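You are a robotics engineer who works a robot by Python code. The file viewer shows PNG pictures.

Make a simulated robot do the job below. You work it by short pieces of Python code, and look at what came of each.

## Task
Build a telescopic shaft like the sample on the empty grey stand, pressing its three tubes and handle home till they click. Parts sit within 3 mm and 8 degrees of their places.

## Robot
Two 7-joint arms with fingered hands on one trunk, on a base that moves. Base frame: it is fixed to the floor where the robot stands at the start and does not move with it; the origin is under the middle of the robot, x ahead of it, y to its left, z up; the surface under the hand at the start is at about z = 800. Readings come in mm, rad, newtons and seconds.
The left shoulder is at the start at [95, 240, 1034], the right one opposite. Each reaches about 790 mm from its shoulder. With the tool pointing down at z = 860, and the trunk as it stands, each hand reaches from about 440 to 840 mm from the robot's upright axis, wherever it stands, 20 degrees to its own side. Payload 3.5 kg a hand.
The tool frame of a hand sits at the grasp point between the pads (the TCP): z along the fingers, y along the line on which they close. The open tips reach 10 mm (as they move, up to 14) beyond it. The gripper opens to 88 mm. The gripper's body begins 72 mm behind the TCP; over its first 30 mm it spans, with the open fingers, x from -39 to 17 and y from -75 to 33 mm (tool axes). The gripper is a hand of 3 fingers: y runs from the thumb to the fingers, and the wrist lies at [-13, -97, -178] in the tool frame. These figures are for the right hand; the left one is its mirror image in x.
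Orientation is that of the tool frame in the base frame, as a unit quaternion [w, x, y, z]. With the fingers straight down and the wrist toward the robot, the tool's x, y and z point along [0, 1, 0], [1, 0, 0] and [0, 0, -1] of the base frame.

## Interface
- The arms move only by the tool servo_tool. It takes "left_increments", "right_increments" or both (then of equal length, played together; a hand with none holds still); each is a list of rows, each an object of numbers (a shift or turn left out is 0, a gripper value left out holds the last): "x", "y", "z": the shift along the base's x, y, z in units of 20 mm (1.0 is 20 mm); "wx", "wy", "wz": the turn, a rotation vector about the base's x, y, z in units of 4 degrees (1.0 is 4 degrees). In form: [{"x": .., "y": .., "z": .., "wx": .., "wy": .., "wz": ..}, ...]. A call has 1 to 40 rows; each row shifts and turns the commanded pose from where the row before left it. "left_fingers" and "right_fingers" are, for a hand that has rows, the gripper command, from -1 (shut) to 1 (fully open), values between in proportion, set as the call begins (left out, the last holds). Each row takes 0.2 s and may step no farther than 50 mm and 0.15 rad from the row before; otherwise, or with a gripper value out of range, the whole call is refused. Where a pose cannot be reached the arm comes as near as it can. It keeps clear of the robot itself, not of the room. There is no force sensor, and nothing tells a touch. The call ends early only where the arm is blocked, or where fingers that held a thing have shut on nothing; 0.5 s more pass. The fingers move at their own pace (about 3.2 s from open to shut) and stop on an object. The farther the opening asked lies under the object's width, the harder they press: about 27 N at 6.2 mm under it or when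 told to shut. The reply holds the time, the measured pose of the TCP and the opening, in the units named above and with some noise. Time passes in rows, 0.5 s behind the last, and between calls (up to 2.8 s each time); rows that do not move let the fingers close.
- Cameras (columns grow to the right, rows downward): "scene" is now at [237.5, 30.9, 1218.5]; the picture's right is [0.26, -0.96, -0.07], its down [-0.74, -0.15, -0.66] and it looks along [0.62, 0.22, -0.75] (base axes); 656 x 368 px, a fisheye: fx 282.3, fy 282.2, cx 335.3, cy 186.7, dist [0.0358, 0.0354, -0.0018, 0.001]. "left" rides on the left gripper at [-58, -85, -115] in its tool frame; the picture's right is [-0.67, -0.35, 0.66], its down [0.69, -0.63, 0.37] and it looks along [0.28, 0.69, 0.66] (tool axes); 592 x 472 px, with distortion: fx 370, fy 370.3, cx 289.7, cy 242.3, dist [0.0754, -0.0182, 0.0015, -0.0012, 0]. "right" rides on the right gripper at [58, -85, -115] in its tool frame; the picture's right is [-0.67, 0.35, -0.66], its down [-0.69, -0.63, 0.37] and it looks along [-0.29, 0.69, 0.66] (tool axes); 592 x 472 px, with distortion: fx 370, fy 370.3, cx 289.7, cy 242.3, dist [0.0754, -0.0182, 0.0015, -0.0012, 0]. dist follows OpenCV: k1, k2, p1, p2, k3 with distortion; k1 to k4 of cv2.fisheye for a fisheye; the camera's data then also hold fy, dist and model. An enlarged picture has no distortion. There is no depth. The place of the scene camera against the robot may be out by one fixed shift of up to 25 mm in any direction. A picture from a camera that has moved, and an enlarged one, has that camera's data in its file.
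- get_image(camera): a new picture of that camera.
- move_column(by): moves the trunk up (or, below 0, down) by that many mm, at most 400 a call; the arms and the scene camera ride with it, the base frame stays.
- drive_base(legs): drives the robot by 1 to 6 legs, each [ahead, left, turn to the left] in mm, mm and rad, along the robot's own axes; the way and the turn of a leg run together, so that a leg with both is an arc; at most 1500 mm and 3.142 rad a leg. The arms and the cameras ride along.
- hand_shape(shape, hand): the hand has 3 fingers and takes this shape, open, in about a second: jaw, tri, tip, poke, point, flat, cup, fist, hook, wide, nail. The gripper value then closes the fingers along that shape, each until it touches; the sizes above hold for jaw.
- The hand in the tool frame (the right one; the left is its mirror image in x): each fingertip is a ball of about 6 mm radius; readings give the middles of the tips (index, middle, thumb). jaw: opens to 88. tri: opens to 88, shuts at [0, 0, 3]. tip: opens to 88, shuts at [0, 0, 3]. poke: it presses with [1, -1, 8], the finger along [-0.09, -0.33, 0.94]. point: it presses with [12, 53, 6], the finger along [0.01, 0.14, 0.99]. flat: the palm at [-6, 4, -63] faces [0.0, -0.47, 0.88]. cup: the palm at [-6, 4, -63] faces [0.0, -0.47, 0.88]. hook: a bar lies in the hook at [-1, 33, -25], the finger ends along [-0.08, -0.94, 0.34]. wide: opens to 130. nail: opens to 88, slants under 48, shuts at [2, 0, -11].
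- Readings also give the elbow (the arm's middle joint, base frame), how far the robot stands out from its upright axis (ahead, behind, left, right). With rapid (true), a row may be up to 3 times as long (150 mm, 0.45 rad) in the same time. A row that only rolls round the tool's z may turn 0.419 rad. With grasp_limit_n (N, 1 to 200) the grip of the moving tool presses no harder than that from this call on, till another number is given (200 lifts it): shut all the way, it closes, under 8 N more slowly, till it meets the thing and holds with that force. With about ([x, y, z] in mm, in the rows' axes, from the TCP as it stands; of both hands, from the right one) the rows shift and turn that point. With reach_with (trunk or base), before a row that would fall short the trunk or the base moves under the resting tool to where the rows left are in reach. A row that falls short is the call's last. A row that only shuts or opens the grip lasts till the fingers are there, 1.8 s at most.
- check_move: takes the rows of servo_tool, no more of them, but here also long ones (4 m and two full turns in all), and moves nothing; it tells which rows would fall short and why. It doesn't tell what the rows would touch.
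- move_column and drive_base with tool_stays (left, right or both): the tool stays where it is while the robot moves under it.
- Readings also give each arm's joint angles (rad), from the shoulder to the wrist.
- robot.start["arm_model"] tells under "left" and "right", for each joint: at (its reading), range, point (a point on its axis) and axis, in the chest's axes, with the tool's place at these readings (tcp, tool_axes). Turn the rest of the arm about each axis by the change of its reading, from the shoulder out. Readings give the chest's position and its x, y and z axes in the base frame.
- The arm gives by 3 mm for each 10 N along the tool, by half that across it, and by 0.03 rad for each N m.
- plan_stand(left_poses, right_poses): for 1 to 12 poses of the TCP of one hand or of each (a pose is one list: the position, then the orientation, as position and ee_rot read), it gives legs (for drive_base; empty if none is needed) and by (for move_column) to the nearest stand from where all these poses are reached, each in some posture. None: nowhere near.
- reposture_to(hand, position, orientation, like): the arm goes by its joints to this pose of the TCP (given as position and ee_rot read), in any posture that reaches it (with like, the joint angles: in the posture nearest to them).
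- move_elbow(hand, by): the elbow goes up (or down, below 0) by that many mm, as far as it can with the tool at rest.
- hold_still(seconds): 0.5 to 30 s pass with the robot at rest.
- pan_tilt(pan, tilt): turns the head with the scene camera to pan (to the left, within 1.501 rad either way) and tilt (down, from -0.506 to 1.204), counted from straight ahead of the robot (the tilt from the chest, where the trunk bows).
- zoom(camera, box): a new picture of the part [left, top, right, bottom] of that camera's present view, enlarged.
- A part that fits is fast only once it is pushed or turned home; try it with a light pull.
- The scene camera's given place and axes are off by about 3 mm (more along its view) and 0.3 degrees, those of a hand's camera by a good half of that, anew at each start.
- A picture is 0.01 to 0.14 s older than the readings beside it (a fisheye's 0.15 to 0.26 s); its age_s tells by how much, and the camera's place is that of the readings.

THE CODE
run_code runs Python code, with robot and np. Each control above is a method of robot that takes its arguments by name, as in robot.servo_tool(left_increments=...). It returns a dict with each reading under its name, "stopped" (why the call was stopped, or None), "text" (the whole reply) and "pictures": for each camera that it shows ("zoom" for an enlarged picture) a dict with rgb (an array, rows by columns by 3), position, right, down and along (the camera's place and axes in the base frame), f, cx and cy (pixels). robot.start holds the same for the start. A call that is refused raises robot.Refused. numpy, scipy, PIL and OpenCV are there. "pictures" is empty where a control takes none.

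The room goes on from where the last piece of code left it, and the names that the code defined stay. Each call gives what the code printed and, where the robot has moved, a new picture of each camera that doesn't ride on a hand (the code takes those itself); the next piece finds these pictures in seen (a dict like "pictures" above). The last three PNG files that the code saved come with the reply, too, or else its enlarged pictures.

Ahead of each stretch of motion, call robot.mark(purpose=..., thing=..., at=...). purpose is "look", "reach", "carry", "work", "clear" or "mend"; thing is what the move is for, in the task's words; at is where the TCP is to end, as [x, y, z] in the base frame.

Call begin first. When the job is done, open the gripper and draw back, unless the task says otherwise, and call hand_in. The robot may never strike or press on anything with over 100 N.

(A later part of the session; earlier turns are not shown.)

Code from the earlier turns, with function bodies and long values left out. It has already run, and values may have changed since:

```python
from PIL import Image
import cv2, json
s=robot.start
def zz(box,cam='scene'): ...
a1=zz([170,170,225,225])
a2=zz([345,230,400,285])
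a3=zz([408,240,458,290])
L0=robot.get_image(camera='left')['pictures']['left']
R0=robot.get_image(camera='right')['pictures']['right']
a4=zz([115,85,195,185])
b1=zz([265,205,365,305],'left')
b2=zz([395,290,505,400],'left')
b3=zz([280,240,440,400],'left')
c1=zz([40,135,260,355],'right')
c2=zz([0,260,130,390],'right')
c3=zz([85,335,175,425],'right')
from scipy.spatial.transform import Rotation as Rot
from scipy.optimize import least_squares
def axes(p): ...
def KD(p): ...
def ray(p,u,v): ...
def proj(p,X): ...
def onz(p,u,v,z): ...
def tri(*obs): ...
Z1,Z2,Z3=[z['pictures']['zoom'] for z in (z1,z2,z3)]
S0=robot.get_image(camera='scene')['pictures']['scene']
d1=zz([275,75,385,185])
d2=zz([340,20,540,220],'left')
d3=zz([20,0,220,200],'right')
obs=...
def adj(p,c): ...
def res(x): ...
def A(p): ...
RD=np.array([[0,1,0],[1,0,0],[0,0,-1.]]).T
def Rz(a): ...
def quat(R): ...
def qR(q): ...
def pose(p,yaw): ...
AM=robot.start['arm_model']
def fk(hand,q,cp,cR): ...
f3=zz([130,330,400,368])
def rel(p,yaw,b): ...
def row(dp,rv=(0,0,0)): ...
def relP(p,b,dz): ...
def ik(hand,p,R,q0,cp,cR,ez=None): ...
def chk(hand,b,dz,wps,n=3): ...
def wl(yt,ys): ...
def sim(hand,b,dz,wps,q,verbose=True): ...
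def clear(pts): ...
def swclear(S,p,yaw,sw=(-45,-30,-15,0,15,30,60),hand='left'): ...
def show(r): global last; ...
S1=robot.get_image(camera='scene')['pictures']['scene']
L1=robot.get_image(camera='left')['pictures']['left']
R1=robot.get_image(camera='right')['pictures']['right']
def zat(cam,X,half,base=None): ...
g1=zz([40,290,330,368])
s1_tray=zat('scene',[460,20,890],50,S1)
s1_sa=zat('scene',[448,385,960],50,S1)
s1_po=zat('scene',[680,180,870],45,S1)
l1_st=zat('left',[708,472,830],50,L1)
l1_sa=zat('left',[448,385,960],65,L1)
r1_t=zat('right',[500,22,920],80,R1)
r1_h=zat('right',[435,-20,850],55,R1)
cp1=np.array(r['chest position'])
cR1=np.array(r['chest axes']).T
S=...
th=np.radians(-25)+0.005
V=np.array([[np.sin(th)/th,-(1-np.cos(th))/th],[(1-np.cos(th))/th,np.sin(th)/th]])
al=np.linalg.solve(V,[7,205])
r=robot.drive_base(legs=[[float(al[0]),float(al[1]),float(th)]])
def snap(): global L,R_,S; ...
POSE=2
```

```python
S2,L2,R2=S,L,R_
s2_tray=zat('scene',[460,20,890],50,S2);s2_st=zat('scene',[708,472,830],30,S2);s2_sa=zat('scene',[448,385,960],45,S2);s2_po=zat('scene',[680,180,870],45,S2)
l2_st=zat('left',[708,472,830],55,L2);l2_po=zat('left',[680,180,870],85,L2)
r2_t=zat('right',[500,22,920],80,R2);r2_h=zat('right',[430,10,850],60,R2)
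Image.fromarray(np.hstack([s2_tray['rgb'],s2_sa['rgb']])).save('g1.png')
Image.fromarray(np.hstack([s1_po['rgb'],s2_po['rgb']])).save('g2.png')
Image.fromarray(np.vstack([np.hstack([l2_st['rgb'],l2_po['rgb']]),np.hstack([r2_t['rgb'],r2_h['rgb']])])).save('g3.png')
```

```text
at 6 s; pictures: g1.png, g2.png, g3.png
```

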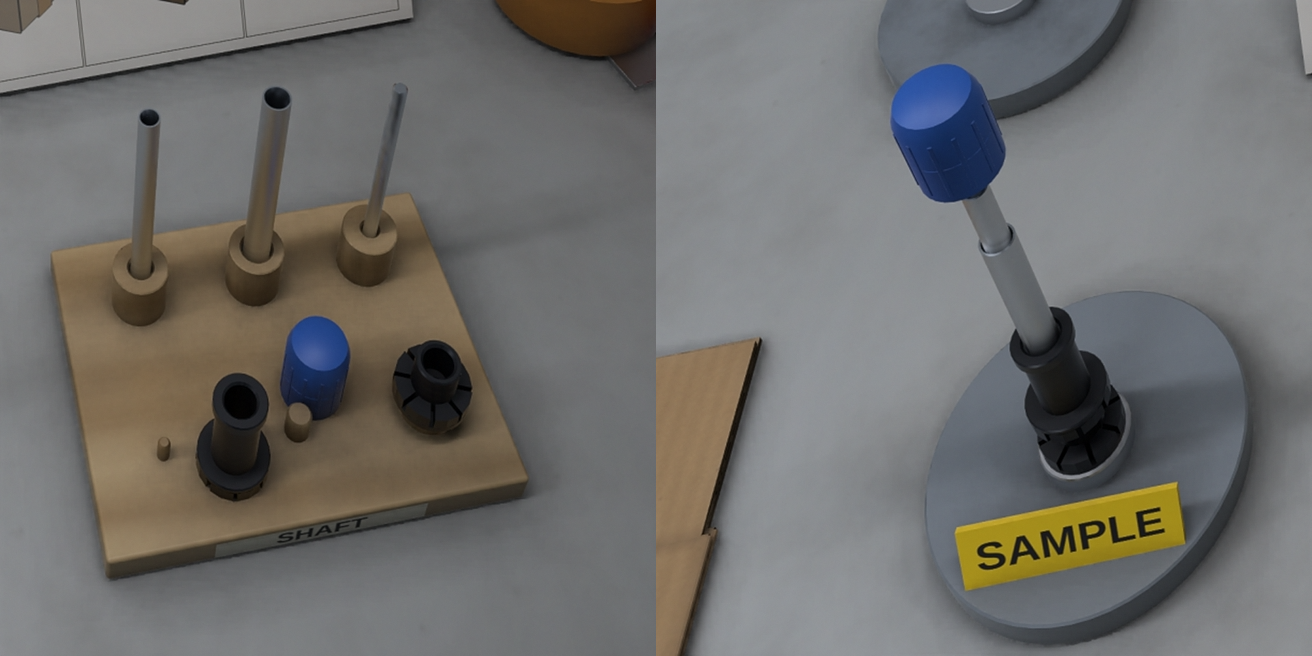

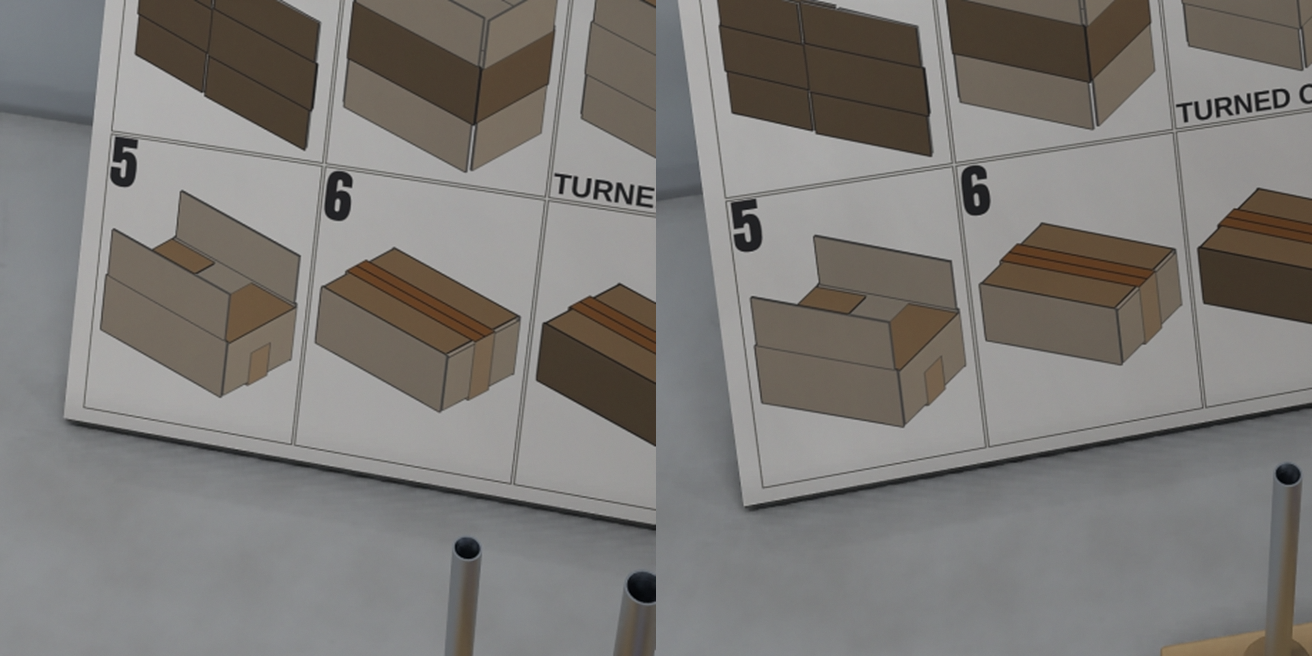

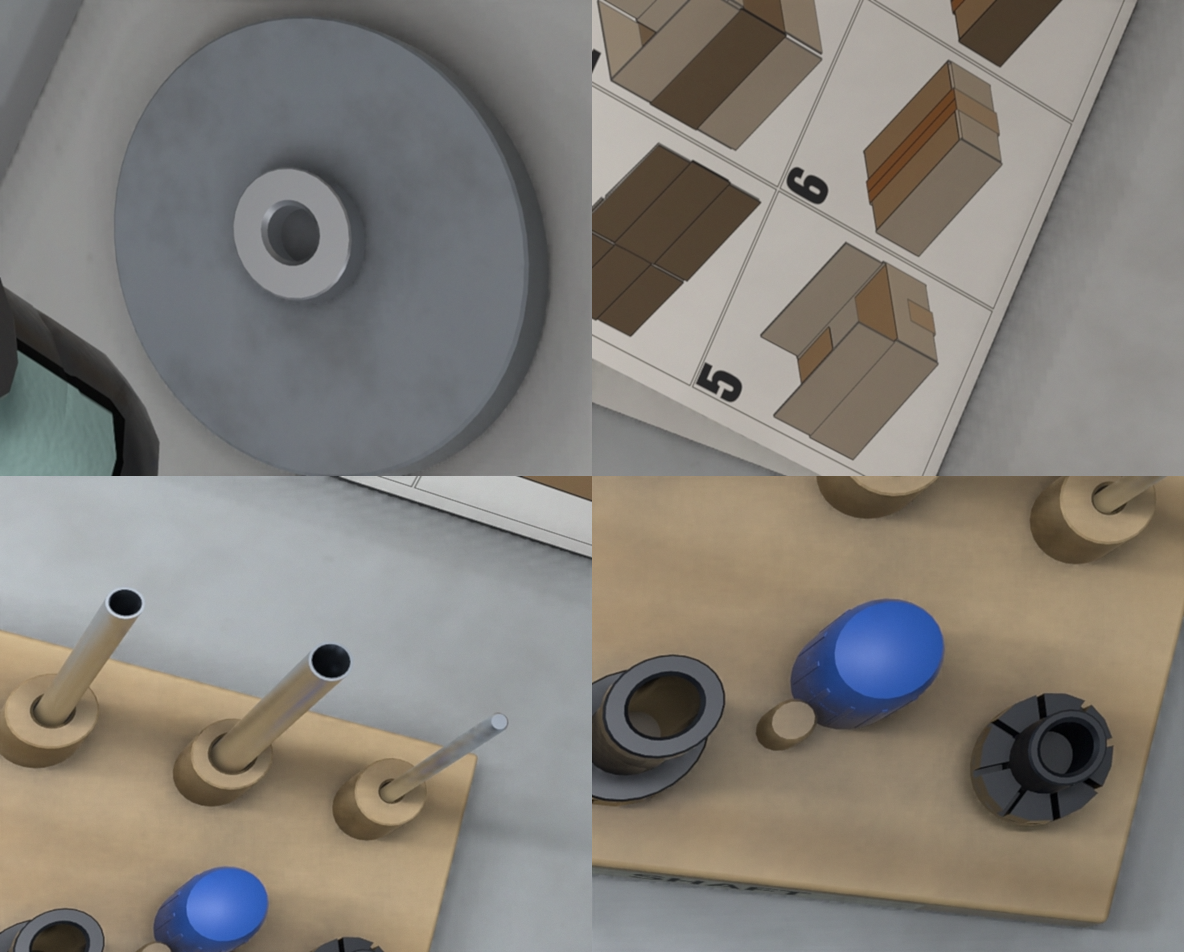

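```python
for p in (Z1,Z2,Z3,a1,a2,a3,a4,d1,S0,b1,b2,b3,d2,L0,c1,c2,c3,d3,R0): p['pose']=0
add={
'g1':[(s1_po,324,163),(s2_po,954-656,163),(l2_po,779-592,189)],
'g2':[(s1_po,84,407),(s2_po,763-656,488)],
'g3':[(s1_po,293.5,444),(s2_po,987-656,447),(l2_po,992-592,309)],
'g4':[(s1_po,513,484),(s2_po,1204-656,407),(l2_po,1072-592,122)],
'g5':[(s1_po,440,412),(s2_po,1121-656,365),(l2_po,1002-592,164)],
'g6':[(s1_po,520,316),(s2_po,1175-656,249),(l2_po,949-592,60)],
'g7':[(s1_po,221,397),(s2_po,904-656,427),(l2_po,937-592,363)],
'mid':[(s1_tray,197.5,100),(r1_t,148,541.5-476),(s2_tray,149,117.5),(r2_t,125,603-476)],
'big':[(s1_tray,330,129.5),(r1_t,312,664.5-476),(s2_tray,277,98.5),(r2_t,330.5,662-476)],
'small':[(s1_tray,461.5,168),(r1_t,449,785-476),(s2_tray,400,88.5),(r2_t,499,722-476)],
'runner':[(s1_tray,210,403),(s2_tray,241,401),(r2_h,665-592,706-476)],
'hub':[(s1_tray,435,460.5),(r1_h,901-592,785-476),(s2_tray,438,362),(r2_h,1066-592,746-476)],
'peg':[(s1_tray,281,448),(r1_h,637-592,640-476),(s2_tray,299,413),(r2_h,793-592,718-476)],
'pegs':[(s1_tray,143,415),(s2_tray,164,442)],
'stand':[(s1_sa,1161-656,66.5),(l1_st,288,236),(l2_st,291,232.5)],
'sbig':[(s1_sa,1002-656,251),(s2_sa,996-656,240)],
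'srun':[(s1_sa,1035-656,357),(s2_sa,1041-656,338)],
'handle':[(a2,594,205),(c2,414,213),(r1_h,767-592,593-476),(r2_h,889-592,649-476),(s1_tray,318,389),(s2_tray,318,343)],
'hmid':[(Z2,184,260),(c1,136,190),(r1_t,71,646-476),(r2_t,52,711-476),(s1_tray,186,249),(s2_tray,140,268)],
'hbig':[(Z2,308,277),(c1,247,282),(r1_t,213,747-476),(r2_t,231,754-476),(s1_tray,304,278),(s2_tray,256,249)],
'hsmall':[(Z2,441,298),(c1,348,366),(r1_t,342,841-476),(r2_t,390,792-476),(s1_tray,428,307),(s2_tray,369,231)],
}
del add['handle'][0]
for k,v in add.items(): obs[k]=obs.get(k,[])+v
HEAD={0:0,1:0}
def adj2(p,P):
    c=P[p['cam']];Ax=axes(p);pos=np.array(p['position'],float)
    e=P['e'].get((p['cam'],p['pose']),np.zeros(6))
    pos=pos+Ax@c[:3]+e[:3]
    if p['cam']=='s': pos=pos+Rz(HEAD.get(p['pose'],-24.6))@P['sh']
    Ax=Rot.from_rotvec(np.radians(e[3:])).as_matrix()@Ax@Rot.from_rotvec(np.radians(c[3:6])).as_matrix()
    if p['pose']<2:
        o=P['odo'];pos=Rz(o[2])@pos+[o[0],o[1],0];Ax=Rz(o[2])@Ax
    q=dict(p);q['position']=pos;q['right'],q['down'],q['along']=Ax.T;return q
def bundle(obs,verbose=True):
    names=list(obs);keys=sorted({(o[0]['cam'],o[0]['pose']) for v in obs.values() for o in v})
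    X0=np.array([tri(*obs[n])[0] for n in names]);nk=24+6*len(keys)
    pics={id(o[0]):o[0] for v in obs.values() for o in v}
    def unpack(x): return {'s':x[:6],'l':x[6:12],'r':x[12:18],'sh':x[18:21],'odo':x[21:24],'e':{k:x[24+6*i:30+6*i] for i,k in enumerate(keys)}}
    pri=np.r_[2,2,4,.25,.25,.25,[1.2,1.2,2,.15,.15,.15]*2,12,12,12,4,4,.3,[.25,.25,.25,.04,.04,.04]*len(keys)]
    def res(x):
        P=unpack(x);X=x[nk:].reshape(-1,3);r=[];ap={k:adj2(p,P) for k,p in pics.items()}
        for n,Q in zip(names,X):
            for p,u,v in obs[n]: r+=list((proj(ap[id(p)],Q)[0]-[u,v])/0.8)
        return np.r_[r,x[:nk]/pri]
    so=least_squares(res,np.r_[np.zeros(nk),X0.ravel()],loss='soft_l1',f_scale=2)
    P=unpack(so.x);sd=np.sqrt(np.diag(np.linalg.inv(so.jac.T@so.jac)))
    W=dict(zip(names,so.x[nk:].reshape(-1,3)))
    if verbose:
        print('rms',np.sqrt(np.mean(so.fun**2)),'max',np.abs(so.fun).max())
        for k in('s','l','r','sh','odo'):print(k,P[k],unpack(sd)[k])
        for k in keys: print(k,P['e'][k])
        for n,e in zip(names,sd[nk:].reshape(-1,3)): print(n,W[n],e)
    return P,W
CP,W=bundle(obs)
def A(p): return adj2(p,CP)
```

```text
rms 0.8654736277423629 max 7.124278900107477
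s [ 0.08 -0.61 -1.45  0.03  0.12 -0.39] [1.96 1.76 2.42 0.09 0.09 0.09]
l [ 0.91 -0.51  0.34 -0.03  0.23  0.11] [1.05 1.   1.45 0.1  0.09 0.1 ]
r [-0.35 -0.84 -1.44 -0.11  0.13 -0.17] [1.   1.04 1.44 0.09 0.08 0.09]
sh [-8.6  -2.33  8.32] [2.48 2.35 2.52]
odo [-0.05  1.49 -0.12] [0.62 0.97 0.07]
('l', 0) [-0.03 -0.1  -0.   -0.    0.02 -0.03]
('l', 1) [ 0.02 -0.14 -0.02 -0.05 -0.   -0.03]
('l', 2) [ 0.1   0.18  0.01  0.04 -0.02  0.05]
('r', 0) [ 0.03 -0.05  0.01 -0.   -0.01  0.01]
('r', 1) [ 0.03 -0.14 -0.02 -0.07 -0.01 -0.01]
('r', 2) [0.04 0.25 0.03 0.05 0.   0.  ]
('s', 0) [ 0.03  0.32 -0.02  0.04 -0.03  0.03]
('s', 1) [-0.08  0.16  0.05  0.04  0.04  0.05]
('s', 2) [-0.14 -0.66 -0.03 -0.13  0.01 -0.28]
g1 [710.71 187.95 927.88] [1.55 1.35 1.51]
g2 [639.46 283.48 814.63] [1.6  1.39 1.7 ]
g3 [645.6  183.76 814.56] [1.54 1.36 1.64]
g4 [650.56  83.59 815.59] [1.58 1.38 1.71]
g5 [662.4  120.33 838.08] [1.56 1.37 1.63]
g6 [688.07  91.5  881.18] [1.56 1.37 1.58]
g7 [651.63 220.26 828.46] [1.54 1.36 1.62]
mid [501.24  82.41 969.91] [1.43 1.24 1.41]
big [502.66  22.61 969.17] [1.48 1.27 1.48]
small [499.7  -35.33 968.35] [1.51 1.31 1.49]
runner [418.32  55.   875.63] [1.45 1.28 1.63]
hub [429.23 -43.76 859.07] [1.53 1.36 1.69]
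peg [428.3   21.34 833.79] [1.5  1.32 1.73]
pegs [426.94  86.16 831.09] [1.48 1.3  1.75]
stand [706.74 468.32 834.27] [1.67 1.53 1.71]
sbig [446.49 382.76 990.87] [1.39 1.24 1.43]
srun [447.27 383.09 915.03] [1.41 1.27 1.47]
handle [445.5    8.95 860.  ] [1.51 1.32 1.78]
hmid [501.8   82.45 847.79] [1.52 1.3  1.79]
hbig [502.66  22.76 848.45] [1.55 1.32 1.78]
hsmall [503.2  -36.9  849.23] [1.61 1.37 1.87]
at 6 s; pictures: none, as the robot has not moved
```

```python
from scipy import ndimage as ndi
import inspect
def bundle(obs,verbose=True):
    names=list(obs);keys=sorted({(o[0]['cam'],o[0]['pose']) for v in obs.values() for o in v})
    X0=np.array([tri(*obs[n])[0] for n in names]);nk=24+6*len(keys)
    pics={id(o[0]):o[0] for v in obs.values() for o in v}
    def unpack(x): return {'s':x[:6],'l':x[6:12],'r':x[12:18],'sh':x[18:21],'odo':x[21:24],'e':{k:x[24+6*i:30+6*i] for i,k in enumerate(keys)}}
    pe=np.concatenate([[.25,.25,.25,.04,.04,.04] if k[0]!='s' else [.5,.5,.5,.1,.1,.25] for k in keys])
    pri=np.r_[2,2,4,.25,.25,.25,[1.2,1.2,2,.15,.15,.15]*2,12,12,12,4,4,.3,pe]
    def res(x):
        P=unpack(x);X=x[nk:].reshape(-1,3);r=[];ap={k:adj2(p,P) for k,p in pics.items()}
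        for n,Q in zip(names,X):
            for p,u,v in obs[n]: r+=list((proj(ap[id(p)],Q)[0]-[u,v])/0.8)
        return np.r_[r,x[:nk]/pri]
    so=least_squares(res,np.r_[np.zeros(nk),X0.ravel()],loss='soft_l1',f_scale=2)
    P=unpack(so.x);sd=np.sqrt(np.diag(np.linalg.inv(so.jac.T@so.jac)))
    W=dict(zip(names,so.x[nk:].reshape(-1,3)))
    if verbose:
        print('rms',np.sqrt(np.mean(so.fun**2)),'max',np.abs(so.fun).max())
        for k in('s','l','r','sh','odo'):print(k,P[k],unpack(sd)[k])
        for k in keys[-6:]: print(k,P['e'][k])
        for n,e in zip(names,sd[nk:].reshape(-1,3)):
            if n[0]!='g':print(n,W[n],e)
    return P,W
CP,W=bundle(obs)
def circ(c,r,n=72,ax=None,a0=0,a1=360):
    t=np.radians(np.linspace(a0,a1,n,endpoint=(a1-a0<360)))
    e1,e2=np.array([1.,0,0]),np.array([0,1.,0])
    if ax is not None:
        ax=np.array(ax,float)/np.linalg.norm(ax);e1=np.cross(e2,ax);e1/=np.linalg.norm(e1);e2=np.cross(ax,e1)
    return np.array(c,float)+r*(np.cos(t)[:,None]*e1+np.sin(t)[:,None]*e2)
def gam(im,g): return np.clip((im/255.)**g*255,0,255).astype(np.uint8)
COL=[(255,0,0),(0,255,0),(0,255,255),(255,255,0),(255,0,255),(255,128,0),(255,255,255)]
def over(p,cs,g=0.6,sc=1,n=48,Af=None):
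    im=cv2.resize(gam(p['rgb'],g),None,fx=sc,fy=sc,interpolation=cv2.INTER_CUBIC);q=(Af or A)(p)
    for i,c in enumerate(cs):
        for u,v in proj(q,circ(c[0],c[1],n,c[2] if len(c)>2 else None)):
            u=(u+.5)*sc-.5;v=(v+.5)*sc-.5
            if 0<=u<im.shape[1]-1 and 0<=v<im.shape[0]-1: cv2.circle(im,(int(u*16),int(v*16)),12,COL[i%7],-1,cv2.LINE_AA,4)
    return im
def save(name,*ims):
    h=max(i.shape[0] for i in ims)
    Image.fromarray(np.hstack([np.pad(i,((0,h-i.shape[0]),(0,0),(0,0))) for i in ims])).save(name)
def up(P,d): return np.array(P,float)+[0,0,d]
h=W['hub'];cs=[(h,10.5),(h,7.3),(up(h,-14),10.5),(up(h,-14),18),(up(h,-24),18),(up(h,-18),7.3)]
save('g1.png',over(a3,cs,.45),over(c3,cs,.45))
h=W['stand'];cs=[(h,19),(h,8.2),(up(h,-1.5),6.8),(up(h,-12),20),(up(h,-12),65),(up(h,-29),65)]
save('g2.png',over(Z3,cs),over(l2_st,cs))
h=W['srun'];cs=[(h,13),(up(h,-5),13),(up(h,-45),17),(up(h,-45),11),(up(h,-55),17),(up(h,-70),18),(up(h,-81),20)]
save('g3.png',over(a1,cs,.45),over(b2,cs,.45))
```

```text
rms 0.7031264092829554 max 2.3775344300952383
s [ 0.13 -0.5  -0.52  0.08  0.1  -0.33] [1.97 1.81 2.79 0.11 0.13 0.13]
l [ 0.85 -0.37  0.38 -0.01  0.22  0.1 ] [1.04 0.99 1.44 0.1  0.09 0.1 ]
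r [-0.25 -0.78 -1.25 -0.07  0.12 -0.16] [0.99 1.03 1.43 0.1  0.08 0.1 ]
sh [-9.15 -3.15  8.74] [2.69 2.4  2.68]
odo [-0.22  1.23 -0.19] [0.65 0.98 0.07]
('r', 0) [ 0.03  0.06 -0.01  0.02 -0.02  0.02]
('r', 1) [ 0.02 -0.11 -0.02 -0.06 -0.   -0.  ]
('r', 2) [-0.01  0.09  0.04  0.02  0.02 -0.02]
('s', 0) [ 0.05  0.67 -0.12  0.05 -0.06  0.13]
('s', 1) [-0.08  0.17  0.23  0.02  0.06  0.13]
('s', 2) [-0.31 -0.91 -0.09 -0.12  0.02 -0.29]
mid [501.53  81.89 969.72] [1.45 1.24 1.41]
big [502.91  22.05 968.94] [1.5  1.27 1.49]
small [499.94 -35.92 968.05] [1.53 1.31 1.5 ]
runner [418.54  54.55 875.52] [1.48 1.29 1.65]
hub [429.42 -44.2  858.9 ] [1.55 1.37 1.72]
peg [428.52  20.92 833.73] [1.53 1.33 1.76]
pegs [427.17  85.74 831.1 ] [1.5  1.31 1.77]
stand [706.62 467.47 835.26] [1.7  1.55 1.77]
sbig [446.78 382.24 991.07] [1.41 1.24 1.45]
srun [447.59 382.6  915.26] [1.43 1.28 1.5 ]
handle [445.73   8.49 859.83] [1.53 1.33 1.81]
hmid [502.04  82.   847.78] [1.54 1.31 1.81]
hbig [502.9   22.29 848.37] [1.58 1.33 1.8 ]
hsmall [503.43 -37.38 849.07] [1.64 1.38 1.9 ]
at 6 s; pictures: g1.png, g2.png, g3.png
```

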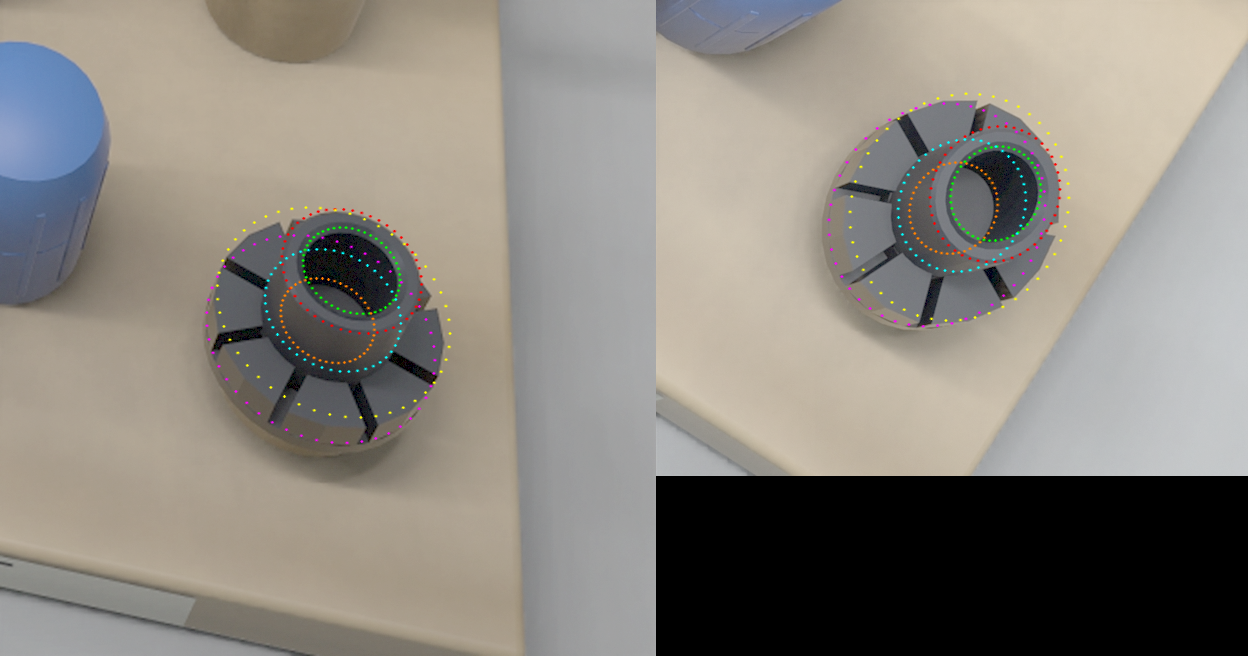

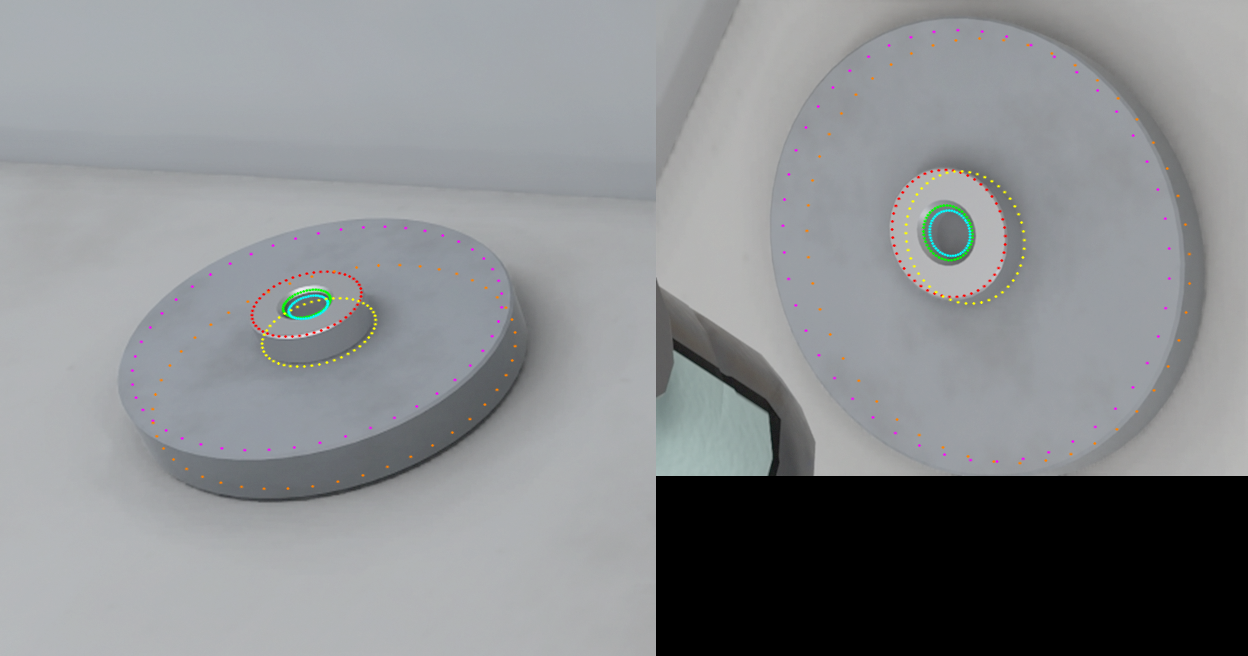

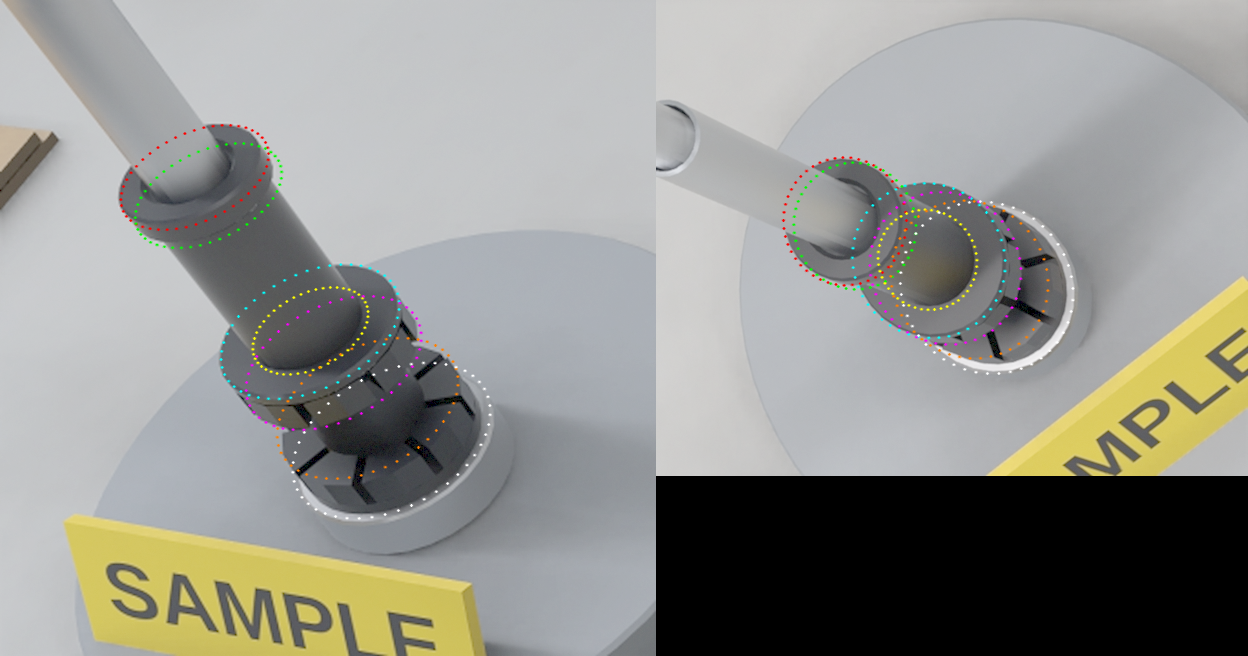

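```python
def Ry(a): return Rot.from_euler('y',a,degrees=True).as_matrix()
def cur(hand,r=None):
    r=r or last
    return np.array(r[hand+'_position'],float),qR(r[hand+'_ee_rot'])
cp2=np.array(last['chest position']);cR2=np.array(last['chest axes']).T
pr,Rr=cur('right')
cam_t={'r':(Rr.T@(R2['position']-pr),Rr.T@axes(R2))}
pl,Rl=cur('left');cam_t['l']=(Rl.T@(L2['position']-pl),Rl.T@axes(L2))
def fakecam(c,p,R):
    q=dict(R2 if c=='r' else L2);q['position']=p+R@cam_t[c][0];q['right'],q['down'],q['along']=(R@cam_t[c][1]).T;return q
for p,yaw,pit in (([330,-190,1200],45,10),([300,-170,1150],35,20),([330,-180,1100],40,20),([260,-160,1100],30,20),([380,-200,1250],50,0)):
    p=np.array(p,float);R=Rz(yaw)@Ry(-pit)@RD;fc=fakecam('r',p,R)
    rv=Rot.from_matrix(R@Rr.T).as_rotvec();n=10
    t=robot.check_move(right_increments=[row((p-pr)/n,rv/n)]*n)['text'].split('\n')[0]
    q=np.array(last['right_joint angles'])
    for i in range(1,n+1): q,e,pts=ik('right',pr+(p-pr)*i/n,Rot.from_rotvec(rv*i/n).as_matrix()@Rr,q,cp2,cR2)
    print(p,yaw,pit,'cam',fc['position'],proj(fc,[[707,468,850],[707,468,1100],[500,20,960],[429,-44,850]]).round().tolist(),t,'\n   ',q,round(e,1),'elbow',pts[3],'wrist',pts[5])
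```

```text
[ 330. -190. 1200.] 45 10 cam [ 216.31 -220.9  1297.87] [[196.0, 91.0], [269.0, 1.0], [189.0, 222.0], [99.0, 304.0]] right hand would fall short: row 7, 8, 9, 10 (row 7: joint 7 at its end (1 is at the shoulder); short by 17.0 mm and 0.087 rad; another posture of the arm reaches the last pose; with reach_with the robot looks for a place from which the rows are in reach) 
    [ 2.27  1.26 -2.57  1.78 -2.82 -0.75 -1.4 ] 0.0 elbow [   2.8  -259.06 1502.48] wrist [ 249.62 -288.24 1358.33]
[ 300. -170. 1150.] 35 20 cam [ 170.02 -189.55 1228.63] [[126.0, 88.0], [202.0, -10.0], [171.0, 227.0], [81.0, 329.0]] every row is in reach 
    [ 2.15  1.43 -2.57  2.05 -2.46 -0.4  -2.02] 0.0 elbow [ -37.86 -286.74 1466.94] wrist [ 182.85 -267.48 1283.99]
[ 330. -180. 1100.] 40 20 cam [ 202.22 -210.8  1178.63] [[154.0, 84.0], [234.0, -15.0], [191.0, 205.0], [90.0, 308.0]] every row is in reach 
    [ 1.98  1.21 -2.57  1.84 -2.15 -0.63 -2.23] 0.0 elbow [  32.18 -280.03 1449.74] wrist [ 221.8  -287.33 1234.  ]
[ 260. -160. 1100.] 30 20 cam [ 128.81 -168.14 1178.63] [[127.0, 57.0], [207.0, -51.0], [207.0, 197.0], [130.0, 299.0]] every row is in reach 
    [ 1.8   1.61 -2.3   2.21 -2.36 -0.17 -2.41] 0.0 elbow [ -79.29 -307.42 1415.81] wrist [ 134.81 -246.91 1234.  ]
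[ 380. -200. 1250.] 50 0 cam [ 281.36 -226.48 1364.14] [[232.0, 69.0], [306.0, -25.0], [183.0, 203.0], [97.0, 271.0]] right hand would fall short: row 6, 7, 8, 9, 10 (row 6: joint 7 at its end (1 is at the shoulder); short by 16.0 mm and 0.087 rad; another posture of the arm reaches the last pose; with reach_with the robot looks for a place from which the rows are in reach) 
    [ 2.44  1.17 -2.57  2.04 -1.6   0.1  -3.  ] 108.4 elbow [   8.16 -228.9  1538.12] wrist [ 243.04 -190.39 1377.2 ]
at 6 s; pictures: scene
```

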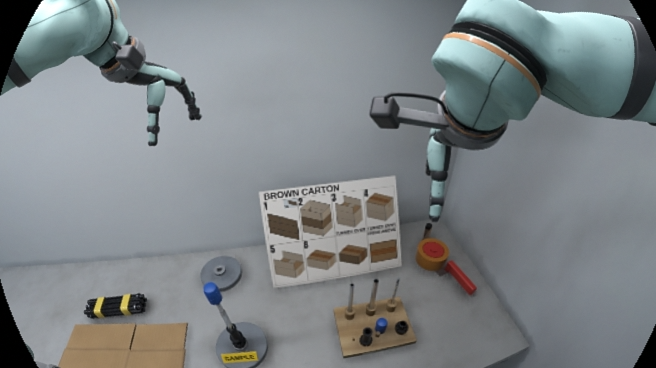

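```python
print('wall',onz(A(S2),447,226,805),onz(A(S2),528,346,805))
CMD={'left':cur('left'),'right':cur('right')}
def fopen(w): return float(np.clip(w/88*2-1,-1,1))
def RY(yaw): return Rz(yaw)@RD
def smooth_path(pts,rad):
    pts=[np.array(p,float) for p in pts];out=[pts[0]]
    for i in range(1,len(pts)-1):
        a,b,c=pts[i-1:i+2];la,lc=np.linalg.norm(b-a),np.linalg.norm(c-b)
        ri=rad[i-1] if np.ndim(rad) else rad
        ra=min(ri,la*(1 if i==1 else .5));rc=min(ri,lc*(1 if i==len(pts)-2 else .5))
        P0=b+(a-b)/la*ra;P2=b+(c-b)/lc*rc
        out+=[(1-t)**2*P0+2*t*(1-t)*b+t*t*P2 for t in np.linspace(0,1,20)]
    out.append(pts[-1]);out=np.array(out)
    return out,np.r_[0,np.cumsum(np.linalg.norm(np.diff(out,axis=0),axis=1))]
def plan(hand,wps,R1=None,v=45,v0=12,v1=8,acc=12,rad=60,turn=(0,1),nmin=1):
    p0,R0=CMD[hand];R1=R0 if R1 is None else R1
    P,sl=smooth_path([p0]+list(wps),rad);Lh=sl[-1];rv=Rot.from_matrix(R1@R0.T).as_rotvec()
    if Lh>1e-6:
        ss=np.linspace(0,Lh,600);vv=np.minimum(v,np.minimum(np.sqrt(v0**2+2*acc*ss),np.sqrt(v1**2+2*acc*(Lh-ss))))
        tt=np.r_[0,np.cumsum(np.diff(ss)/vv[1:])]
        n=max(nmin,int(np.ceil(tt[-1]-1e-6)),int(np.ceil(np.linalg.norm(rv)/(0.11*(turn[1]-turn[0])))))
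        sk=np.interp(np.linspace(0,tt[-1],n+1),tt,ss);fr=sk/Lh
    else:
        n=max(nmin,int(np.ceil(np.linalg.norm(rv)/0.1)));sk=np.zeros(n+1);fr=np.linspace(0,1,n+1)
    Q=np.stack([np.interp(sk,sl,P[:,i]) for i in range(3)],1)
    f=np.clip((fr-turn[0])/(turn[1]-turn[0]),0,1)
    return [row(Q[i+1]-Q[i],rv*(f[i+1]-f[i])) for i in range(n)],(Q[-1],R1)
LOG=[]
def go(wps,R1=None,w=None,right=None,hold=0,extra={},**kw):
    global POSE,last
    rows,end=plan('left',wps,R1,**kw);rows=rows+[{}]*hold;args=dict(extra)
    if right is not None:
        n=max(len(rows),len(right[0]));rows=[{}]*(n-len(rows))+rows;args['right_increments']=right[0]+[{}]*(n-len(right[0]))
    if w is not None: args['left_fingers']=fopen(w)
    r=robot.servo_tool(left_increments=rows,**args)
    CMD['left']=end
    if right is not None: CMD['right']=right[1]
    POSE+=1;last=r;report(r,len(rows));return r
def report(r,n=0):
    p,R=cur('left',r);LOG.append((POSE,CMD['left'],r))
    print(f"[{POSE}] t={r['time_s']} rows={n} stop={r['stopped']} tcp={p} err={p-CMD['left'][0]} rerr={np.degrees(Rot.from_matrix(R@CMD['left'][1].T).as_rotvec())} w={r['left_grip_width']}")
    print('    tips',r['left_fingertips'],'elbow',r['left_elbow'],'q',r['left_joint angles'],'chest',r['chest position'])
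rp=plan('right',[[290,-165,1130]],Rz(35)@Ry(-26)@RD,v=35)
lp=plan('left',[[432,-30,1090],[429.4,-44,1010]],RY(-30))
print(len(rp[0]),len(lp[0]))
n=len(lp[0]);t=robot.check_move(left_increments=lp[0],right_increments=rp[0]+[{}]*(n-len(rp[0])))['text'];print(t)
if t.startswith('every'):
    robot.mark(purpose='reach',thing='black hub',at=[429.4,-44,855])
    r=go([[432,-30,1090],[429.4,-44,1010]],RY(-30),w=42,right=rp);print(r['right_position'],r['right_elbow'],list(r['pictures']))
    snap()
```

```text
wall [ 818.43 -380.03  805.  ] [ 279.14 -398.38  805.  ]
11 16
left hand would fall short: row 8, 9, 10, 11, 12, 13, 14, 15, 16 (row 8: joint 1, 2 at its end (1 is at the shoulder); short by 38.0 mm and 0.0 rad; another posture of the arm reaches the last pose; with reach_with the robot looks for a place from which the rows are in reach)
left fingertips at the last pose, as now bent (base frame): [[466.0, -77.0, 1011.0], [474.0, -65.0, 1010.0], [383.0, -23.0, 1012.0]]
right fingertips at the last pose, as now bent (base frame): [[322.0, -138.0, 1151.0], [331.0, -149.0, 1150.0], [252.0, -193.0, 1108.0]]
at 6 s; pictures: scene
```

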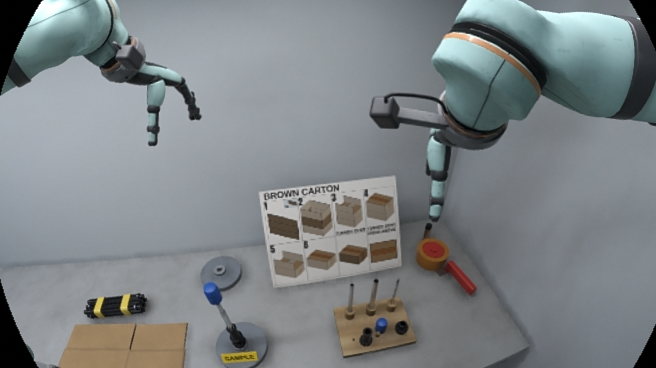

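```python
def swivel(pts):
    S_,E,Wr=pts[1],pts[3],pts[5];u=(Wr-S_)/np.linalg.norm(Wr-S_);h=np.cross([0,0,1],u);h/=np.linalg.norm(h);v=np.cross(u,h)
    return np.degrees(np.arctan2((E-S_)@v,(E-S_)@h))
rg=np.array(AM['left']['range'])
def iks(p,R,q0,sw):
    def f(q):
        t,T,pts=fk('left',q,cp2,cR2)
        return np.r_[t-p,200*Rot.from_matrix(T@R.T).as_rotvec(),0.5*(swivel(pts)-sw)]
    so=least_squares(f,np.clip(q0,rg[:,0]+1e-3,rg[:,1]-1e-3),bounds=(rg[:,0],rg[:,1]),max_nfev=60)
    return so.x,np.linalg.norm(so.fun),fk('left',so.x,cp2,cR2)[2]
rng=np.random.default_rng(0)
keyp=(([429,-44,1010],-30),([429,-44,855],-30),([418,54,865],-15),([501,82,955],-25),([501,82,1130],-25),([600,280,1130],-25),([707,468,857],-20),([707,468,975],-25),([707,468,1175],-25))
for p,y in keyp:
    sols=[]
    for k in range(10):
        q0=np.r_[1.6,0.7,-1.3,1.5,rng.uniform(-2.5,2.5),rng.choice([-1,1]),rng.uniform(-2.5,2.5)]
        q,e,pts=iks(np.array(p,float),RY(y),q0,25)
        if e<.5 and not any(np.abs(q-u).max()<.05 for u in sols): sols.append(q);print(p,y,q,pts[3].round(),round(clear(pts)))
```

```text
[429, -44, 1010] -30 [ 1.63  0.33 -1.79  1.51 -2.56  1.23 -1.74] [ 401.  262. 1326.] 274
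[429, -44, 1010] -30 [ 1.63  0.33 -1.79  1.51  1.26 -1.23  2.08] [ 401.  262. 1326.] 274
[429, -44, 855] -30 [ 1.34  0.09 -1.97  1.09  0.98 -0.97  2.08] [ 362.  236. 1217.] 217
[429, -44, 855] -30 [ 1.34  0.09 -1.97  1.09 -2.68  0.98 -1.58] [ 362.  236. 1217.] 217
[418, 54, 865] -15 [ 1.36  0.32 -1.99  1.54  0.99 -1.33  2.57] [ 401.  290. 1237.] 184
[501, 82, 955] -25 [ 1.45  0.66 -1.86  1.67  0.98 -1.12  2.1 ] [ 434.  369. 1298.] 185
[501, 82, 1130] -25 [ 1.77  0.87 -1.73  1.88  1.43 -1.28  1.93] [ 425.  403. 1409.] 298
[501, 82, 1130] -25 [ 1.77  0.87 -1.73  1.88 -2.42  1.28 -1.92] [ 425.  403. 1409.] 298
[600, 280, 1130] -25 [ 1.69  1.42 -1.84  1.89 -2.19  0.88 -2.32] [ 380.  563. 1409.] 239
[600, 280, 1130] -25 [ 1.69  1.42 -1.84  1.89  1.42 -0.88  1.29] [ 380.  563. 1409.] 239
[707, 468, 857] -20 [ 0.79  1.01 -1.36  0.72  2.14 -0.37 -0.27] [ 384.  535. 1197.] 152
[707, 468, 857] -20 [ 0.79  1.01 -1.36  0.72 -1.19  0.37  2.69] [ 384.  535. 1197.] 152
[707, 468, 975] -25 [ 0.94  1.32 -1.4   1.12  1.98 -0.5   0.  ] [ 377.  588. 1283.] 215
[707, 468, 975] -25 [ 0.94  1.32 -1.4   1.12 -1.42  0.5   2.89] [ 377.  588. 1283.] 215
[707, 468, 1175] -25 [ 1.63  1.57 -1.85  1.29 -1.35  0.82  2.84] [ 353.  600. 1404.] 338
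[707, 468, 1175] -25 [ 1.63  1.57 -1.85  1.29  2.22 -0.82  0.13] [ 353.  600. 1404.] 339
at 6 s; pictures: none, as the robot has not moved
```

```python
qa=np.array(last['left_joint angles']);qb=np.array([1.63,0.33,-1.79,1.51,1.26,-1.23,2.08])
for t in np.linspace(0,1,11):
    p,T,pts=fk('left',qa+(qb-qa)*t,cp2,cR2);print(round(t,1),p.round(),T[:,2],'cam',(p+T@cam_t['l'][0]).round(),'elbow',pts[3].round(),round(clear(pts)))
```

```text
0.0 [ 515.  377. 1386.] [ 0.01 -0.   -1.  ] cam [ 414.  358. 1501.] elbow [ 235.  627. 1494.] 395
0.1 [ 550.  414. 1351.] [-0.04 -0.18 -0.98] cam [ 459.  399. 1475.] elbow [ 250.  655. 1445.] 393
0.2 [ 579.  421. 1298.] [-0.1  -0.33 -0.94] cam [ 501.  414. 1432.] elbow [ 276.  665. 1393.] 385
0.3 [ 599.  393. 1238.] [-0.17 -0.43 -0.89] cam [ 537.  395. 1379.] elbow [ 309.  655. 1346.] 339
0.4 [ 607.  336. 1180.] [-0.26 -0.48 -0.84] cam [ 560.  345. 1327.] elbow [ 345.  627. 1307.] 278
0.5 [ 598.  259. 1131.] [-0.34 -0.47 -0.82] cam [ 563.  270. 1281.] elbow [ 381.  582. 1280.] 223
0.6 [ 573.  176. 1093.] [-0.39 -0.41 -0.83] cam [ 542.  183. 1245.] elbow [ 410.  524. 1267.] 187
0.7 [ 535.   99. 1064.] [-0.4  -0.31 -0.86] cam [ 500.   98. 1215.] elbow [ 429.  459. 1269.] 177
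0.8 [ 492.   36. 1041.] [-0.34 -0.19 -0.92] cam [ 442.   26. 1187.] elbow [ 435.  390. 1281.] 192
0.9 [ 453.  -11. 1023.] [-0.21 -0.08 -0.98] cam [ 379.  -25. 1158.] elbow [ 425.  323. 1301.] 226
1.0 [ 426.  -45. 1010.] [-0.  0. -1.] cam [ 324.  -54. 1126.] elbow [ 401.  262. 1325.] 274
at 6 s; pictures: none, as the robot has not moved
```

```python
robot.mark(purpose='clear',thing='right hand away from the tray',at=[290,-165,1130])
r=robot.servo_tool(right_increments=rp[0]);CMD['right']=rp[1];last=r
print(r['stopped'],r['right_position'],r['right_elbow'],list(r['pictures']))
if r['stopped'] is None:
    robot.mark(purpose='reach',thing='black hub',at=[429.4,-44,855])
    r=robot.reposture_to(hand='left',position=[429.4,-44,1010],orientation=quat(RY(-30)),like=[float(x) for x in qb])
    CMD['left']=(np.array([429.4,-44,1010.]),RY(-30));POSE+=1;last=r;report(r)
    snap()
```

```text
None [286.8, -167.3, 1129.9] [-50.2, -303.8, 1442.0] []
[3] t=12.5 rows=0 stop=None tcp=[ 429.2  -46.3 1009.5] err=[-0.2 -2.3 -0.5] rerr=[-0.16  0.04 -0.1 ] w=87.7
    tips [[-5.5, 49.3, 1.8], [9.1, 50.8, 3.4], [-0.5, -50.9, 1.0]] elbow [404.5, 263.7, 1321.3] q [1.599, 0.354, -1.759, 1.538, 1.229, -1.265, 2.091] chest [-14.4, 211.7, 1305.9]
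at 12 s; pictures: scene, h.png
```

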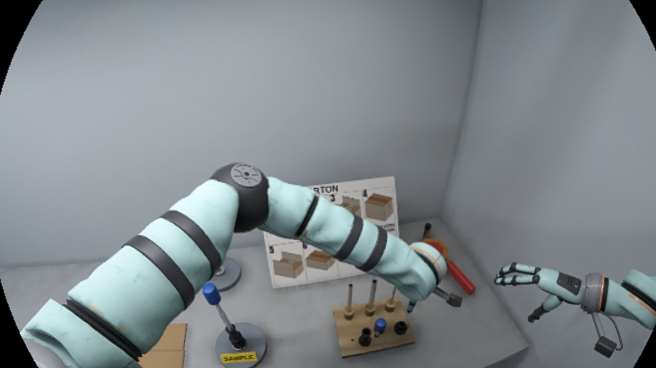

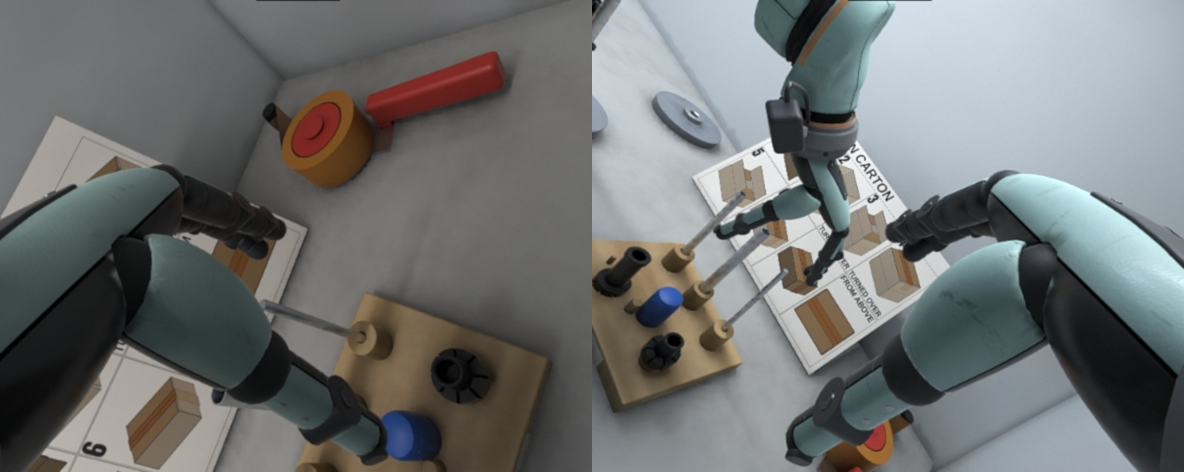

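```python
def tcp_now():
    p=robot.get_image(camera='left')['pictures']['left'];R=axes(p)@cam_t['l'][1].T
    return p['position']-R@cam_t['l'][0],R
print(cam_t['l'][0],RD.T@(L0['position']-s['left_position']))
for i in range(3):
    p,R=tcp_now();print(p,np.degrees(Rot.from_matrix(R@CMD['left'][1].T).as_rotvec()))
print(robot.get_image(camera='left')['text'])
print(S['position'],S2['position'],s2_tray['position'],S['along'],S2['along'],s2_tray['along'])
l3_h=zat('left',[429,-44,845],50);l3_t=zat('left',[480,-40,880],130);r3_h=zat('right',[430,-20,845],55);r3_t=zat('right',[490,22,900],100);r3_st=zat('right',[707,468,835],50);s3_t=zat('scene',[460,20,890],50)
save('g1.png',gam(l3_h['rgb'],.6),l3_t['rgb']);save('g2.png',gam(r3_h['rgb'],.6),r3_t['rgb']);save('g3.png',r3_st['rgb'],s3_t['rgb'])
```

```text
[ -59.64  -83.7  -115.55] [ -56.5  -85.9 -116. ]
[ 428.66  -44.01 1008.74] [-0.18 -0.07 -0.08]
[ 428.66  -44.01 1008.74] [-0.18 -0.07 -0.08]
[ 428.66  -44.01 1008.74] [-0.18 -0.07 -0.08]
taken
[ 115.6  184.  1521.7] [ 117.8  191.3 1521. ] [ 117.8  191.3 1521. ] [ 0.82 -0.13 -0.56] [ 0.82 -0.13 -0.56] [ 0.82 -0.13 -0.56]
Traceback (most recent call last):
  File "code31", line 10, in <module>
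    l3_h=zat('left',[429,-44,845],50);l3_t=zat('left',[480,-40,880],130);r3_h=zat('right',[430,-20,845],55);r3_t=zat('right',[490,22,900],100);r3_st=zat('right',[707,468,835],50);s3_t=zat('scene',[460,20,890],50)
  File "code20", line 7, in zat
    u,v=proj(A(base),X)[0];H,W=base['rgb'].shape[:2]
             ~^^^^^^
  File "code24", line 59, in A
    def A(p): return adj2(p,CP)
                     ~~~~^^^^^^
  File "code24", line 31, in adj2
    e=P['e'].get((p['cam'],p['pose']),np.zeros(6))
                           ~^^^^^^^^
KeyError: 'pose'
at 12 s; pictures: none, as the robot has not moved
```

```python
cam_t['l']=(qR(s['left_ee_rot']).T@(L0['position']-s['left_position']),qR(s['left_ee_rot']).T@axes(L0))
print(RD.T@(L1['position']-[396.2,366.6,1383.6]),cur('left')[1].T@(L['position']-cur('left')[0]),last['robot x, y, heading'],last['chest axes'])
def zat(cam,X,half,base=None):
    key=cam[0]
    if base is None:
        base=robot.get_image(camera=cam)['pictures'][cam]; base['cam']=key;base['pose']=POSE
    u,v=proj(A(base),X)[0];H,W=base['rgb'].shape[:2]
    hv=half if cam=='scene' else half*0.8
    u=np.clip(u,half,W-half);v=np.clip(v,hv,H-hv)
    r=robot.zoom(camera=cam,box=[int(round(u-half)),int(round(v-hv)),int(round(u+half)),int(round(v+hv))])
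    p=r['pictures']['zoom'];p['cam']=key;p['pose']=POSE
    return p
l3_h=zat('left',[429,-44,845],50);l3_t=zat('left',[480,-40,880],130);r3_h=zat('right',[430,-20,845],55);r3_t=zat('right',[490,22,900],100);r3_st=zat('right',[707,468,835],50);s3_t=zat('scene',[460,20,890],50)
print(l3_h['position'],L['position'],l3_h['age_s'],r3_h['age_s'])
save('g1.png',gam(l3_h['rgb'],.6),l3_t['rgb']);save('g2.png',gam(r3_h['rgb'],.6),r3_t['rgb']);save('g3.png',r3_st['rgb'],s3_t['rgb'])
```

```text
[ -56.   -85.8 -116.6] [ -58.02  -85.52 -114.6 ] [2.0, 202.7, -0.426] [[0.9095, -0.4153, -0.0184], [0.4154, 0.9096, 0.0013], [0.0161, -0.0088, 0.9998]]
[ 326.2  -53.3 1124.2] [ 326.2  -53.3 1124.2] 0.019 0.04
at 12 s; pictures: g1.png, g2.png, g3.png
```

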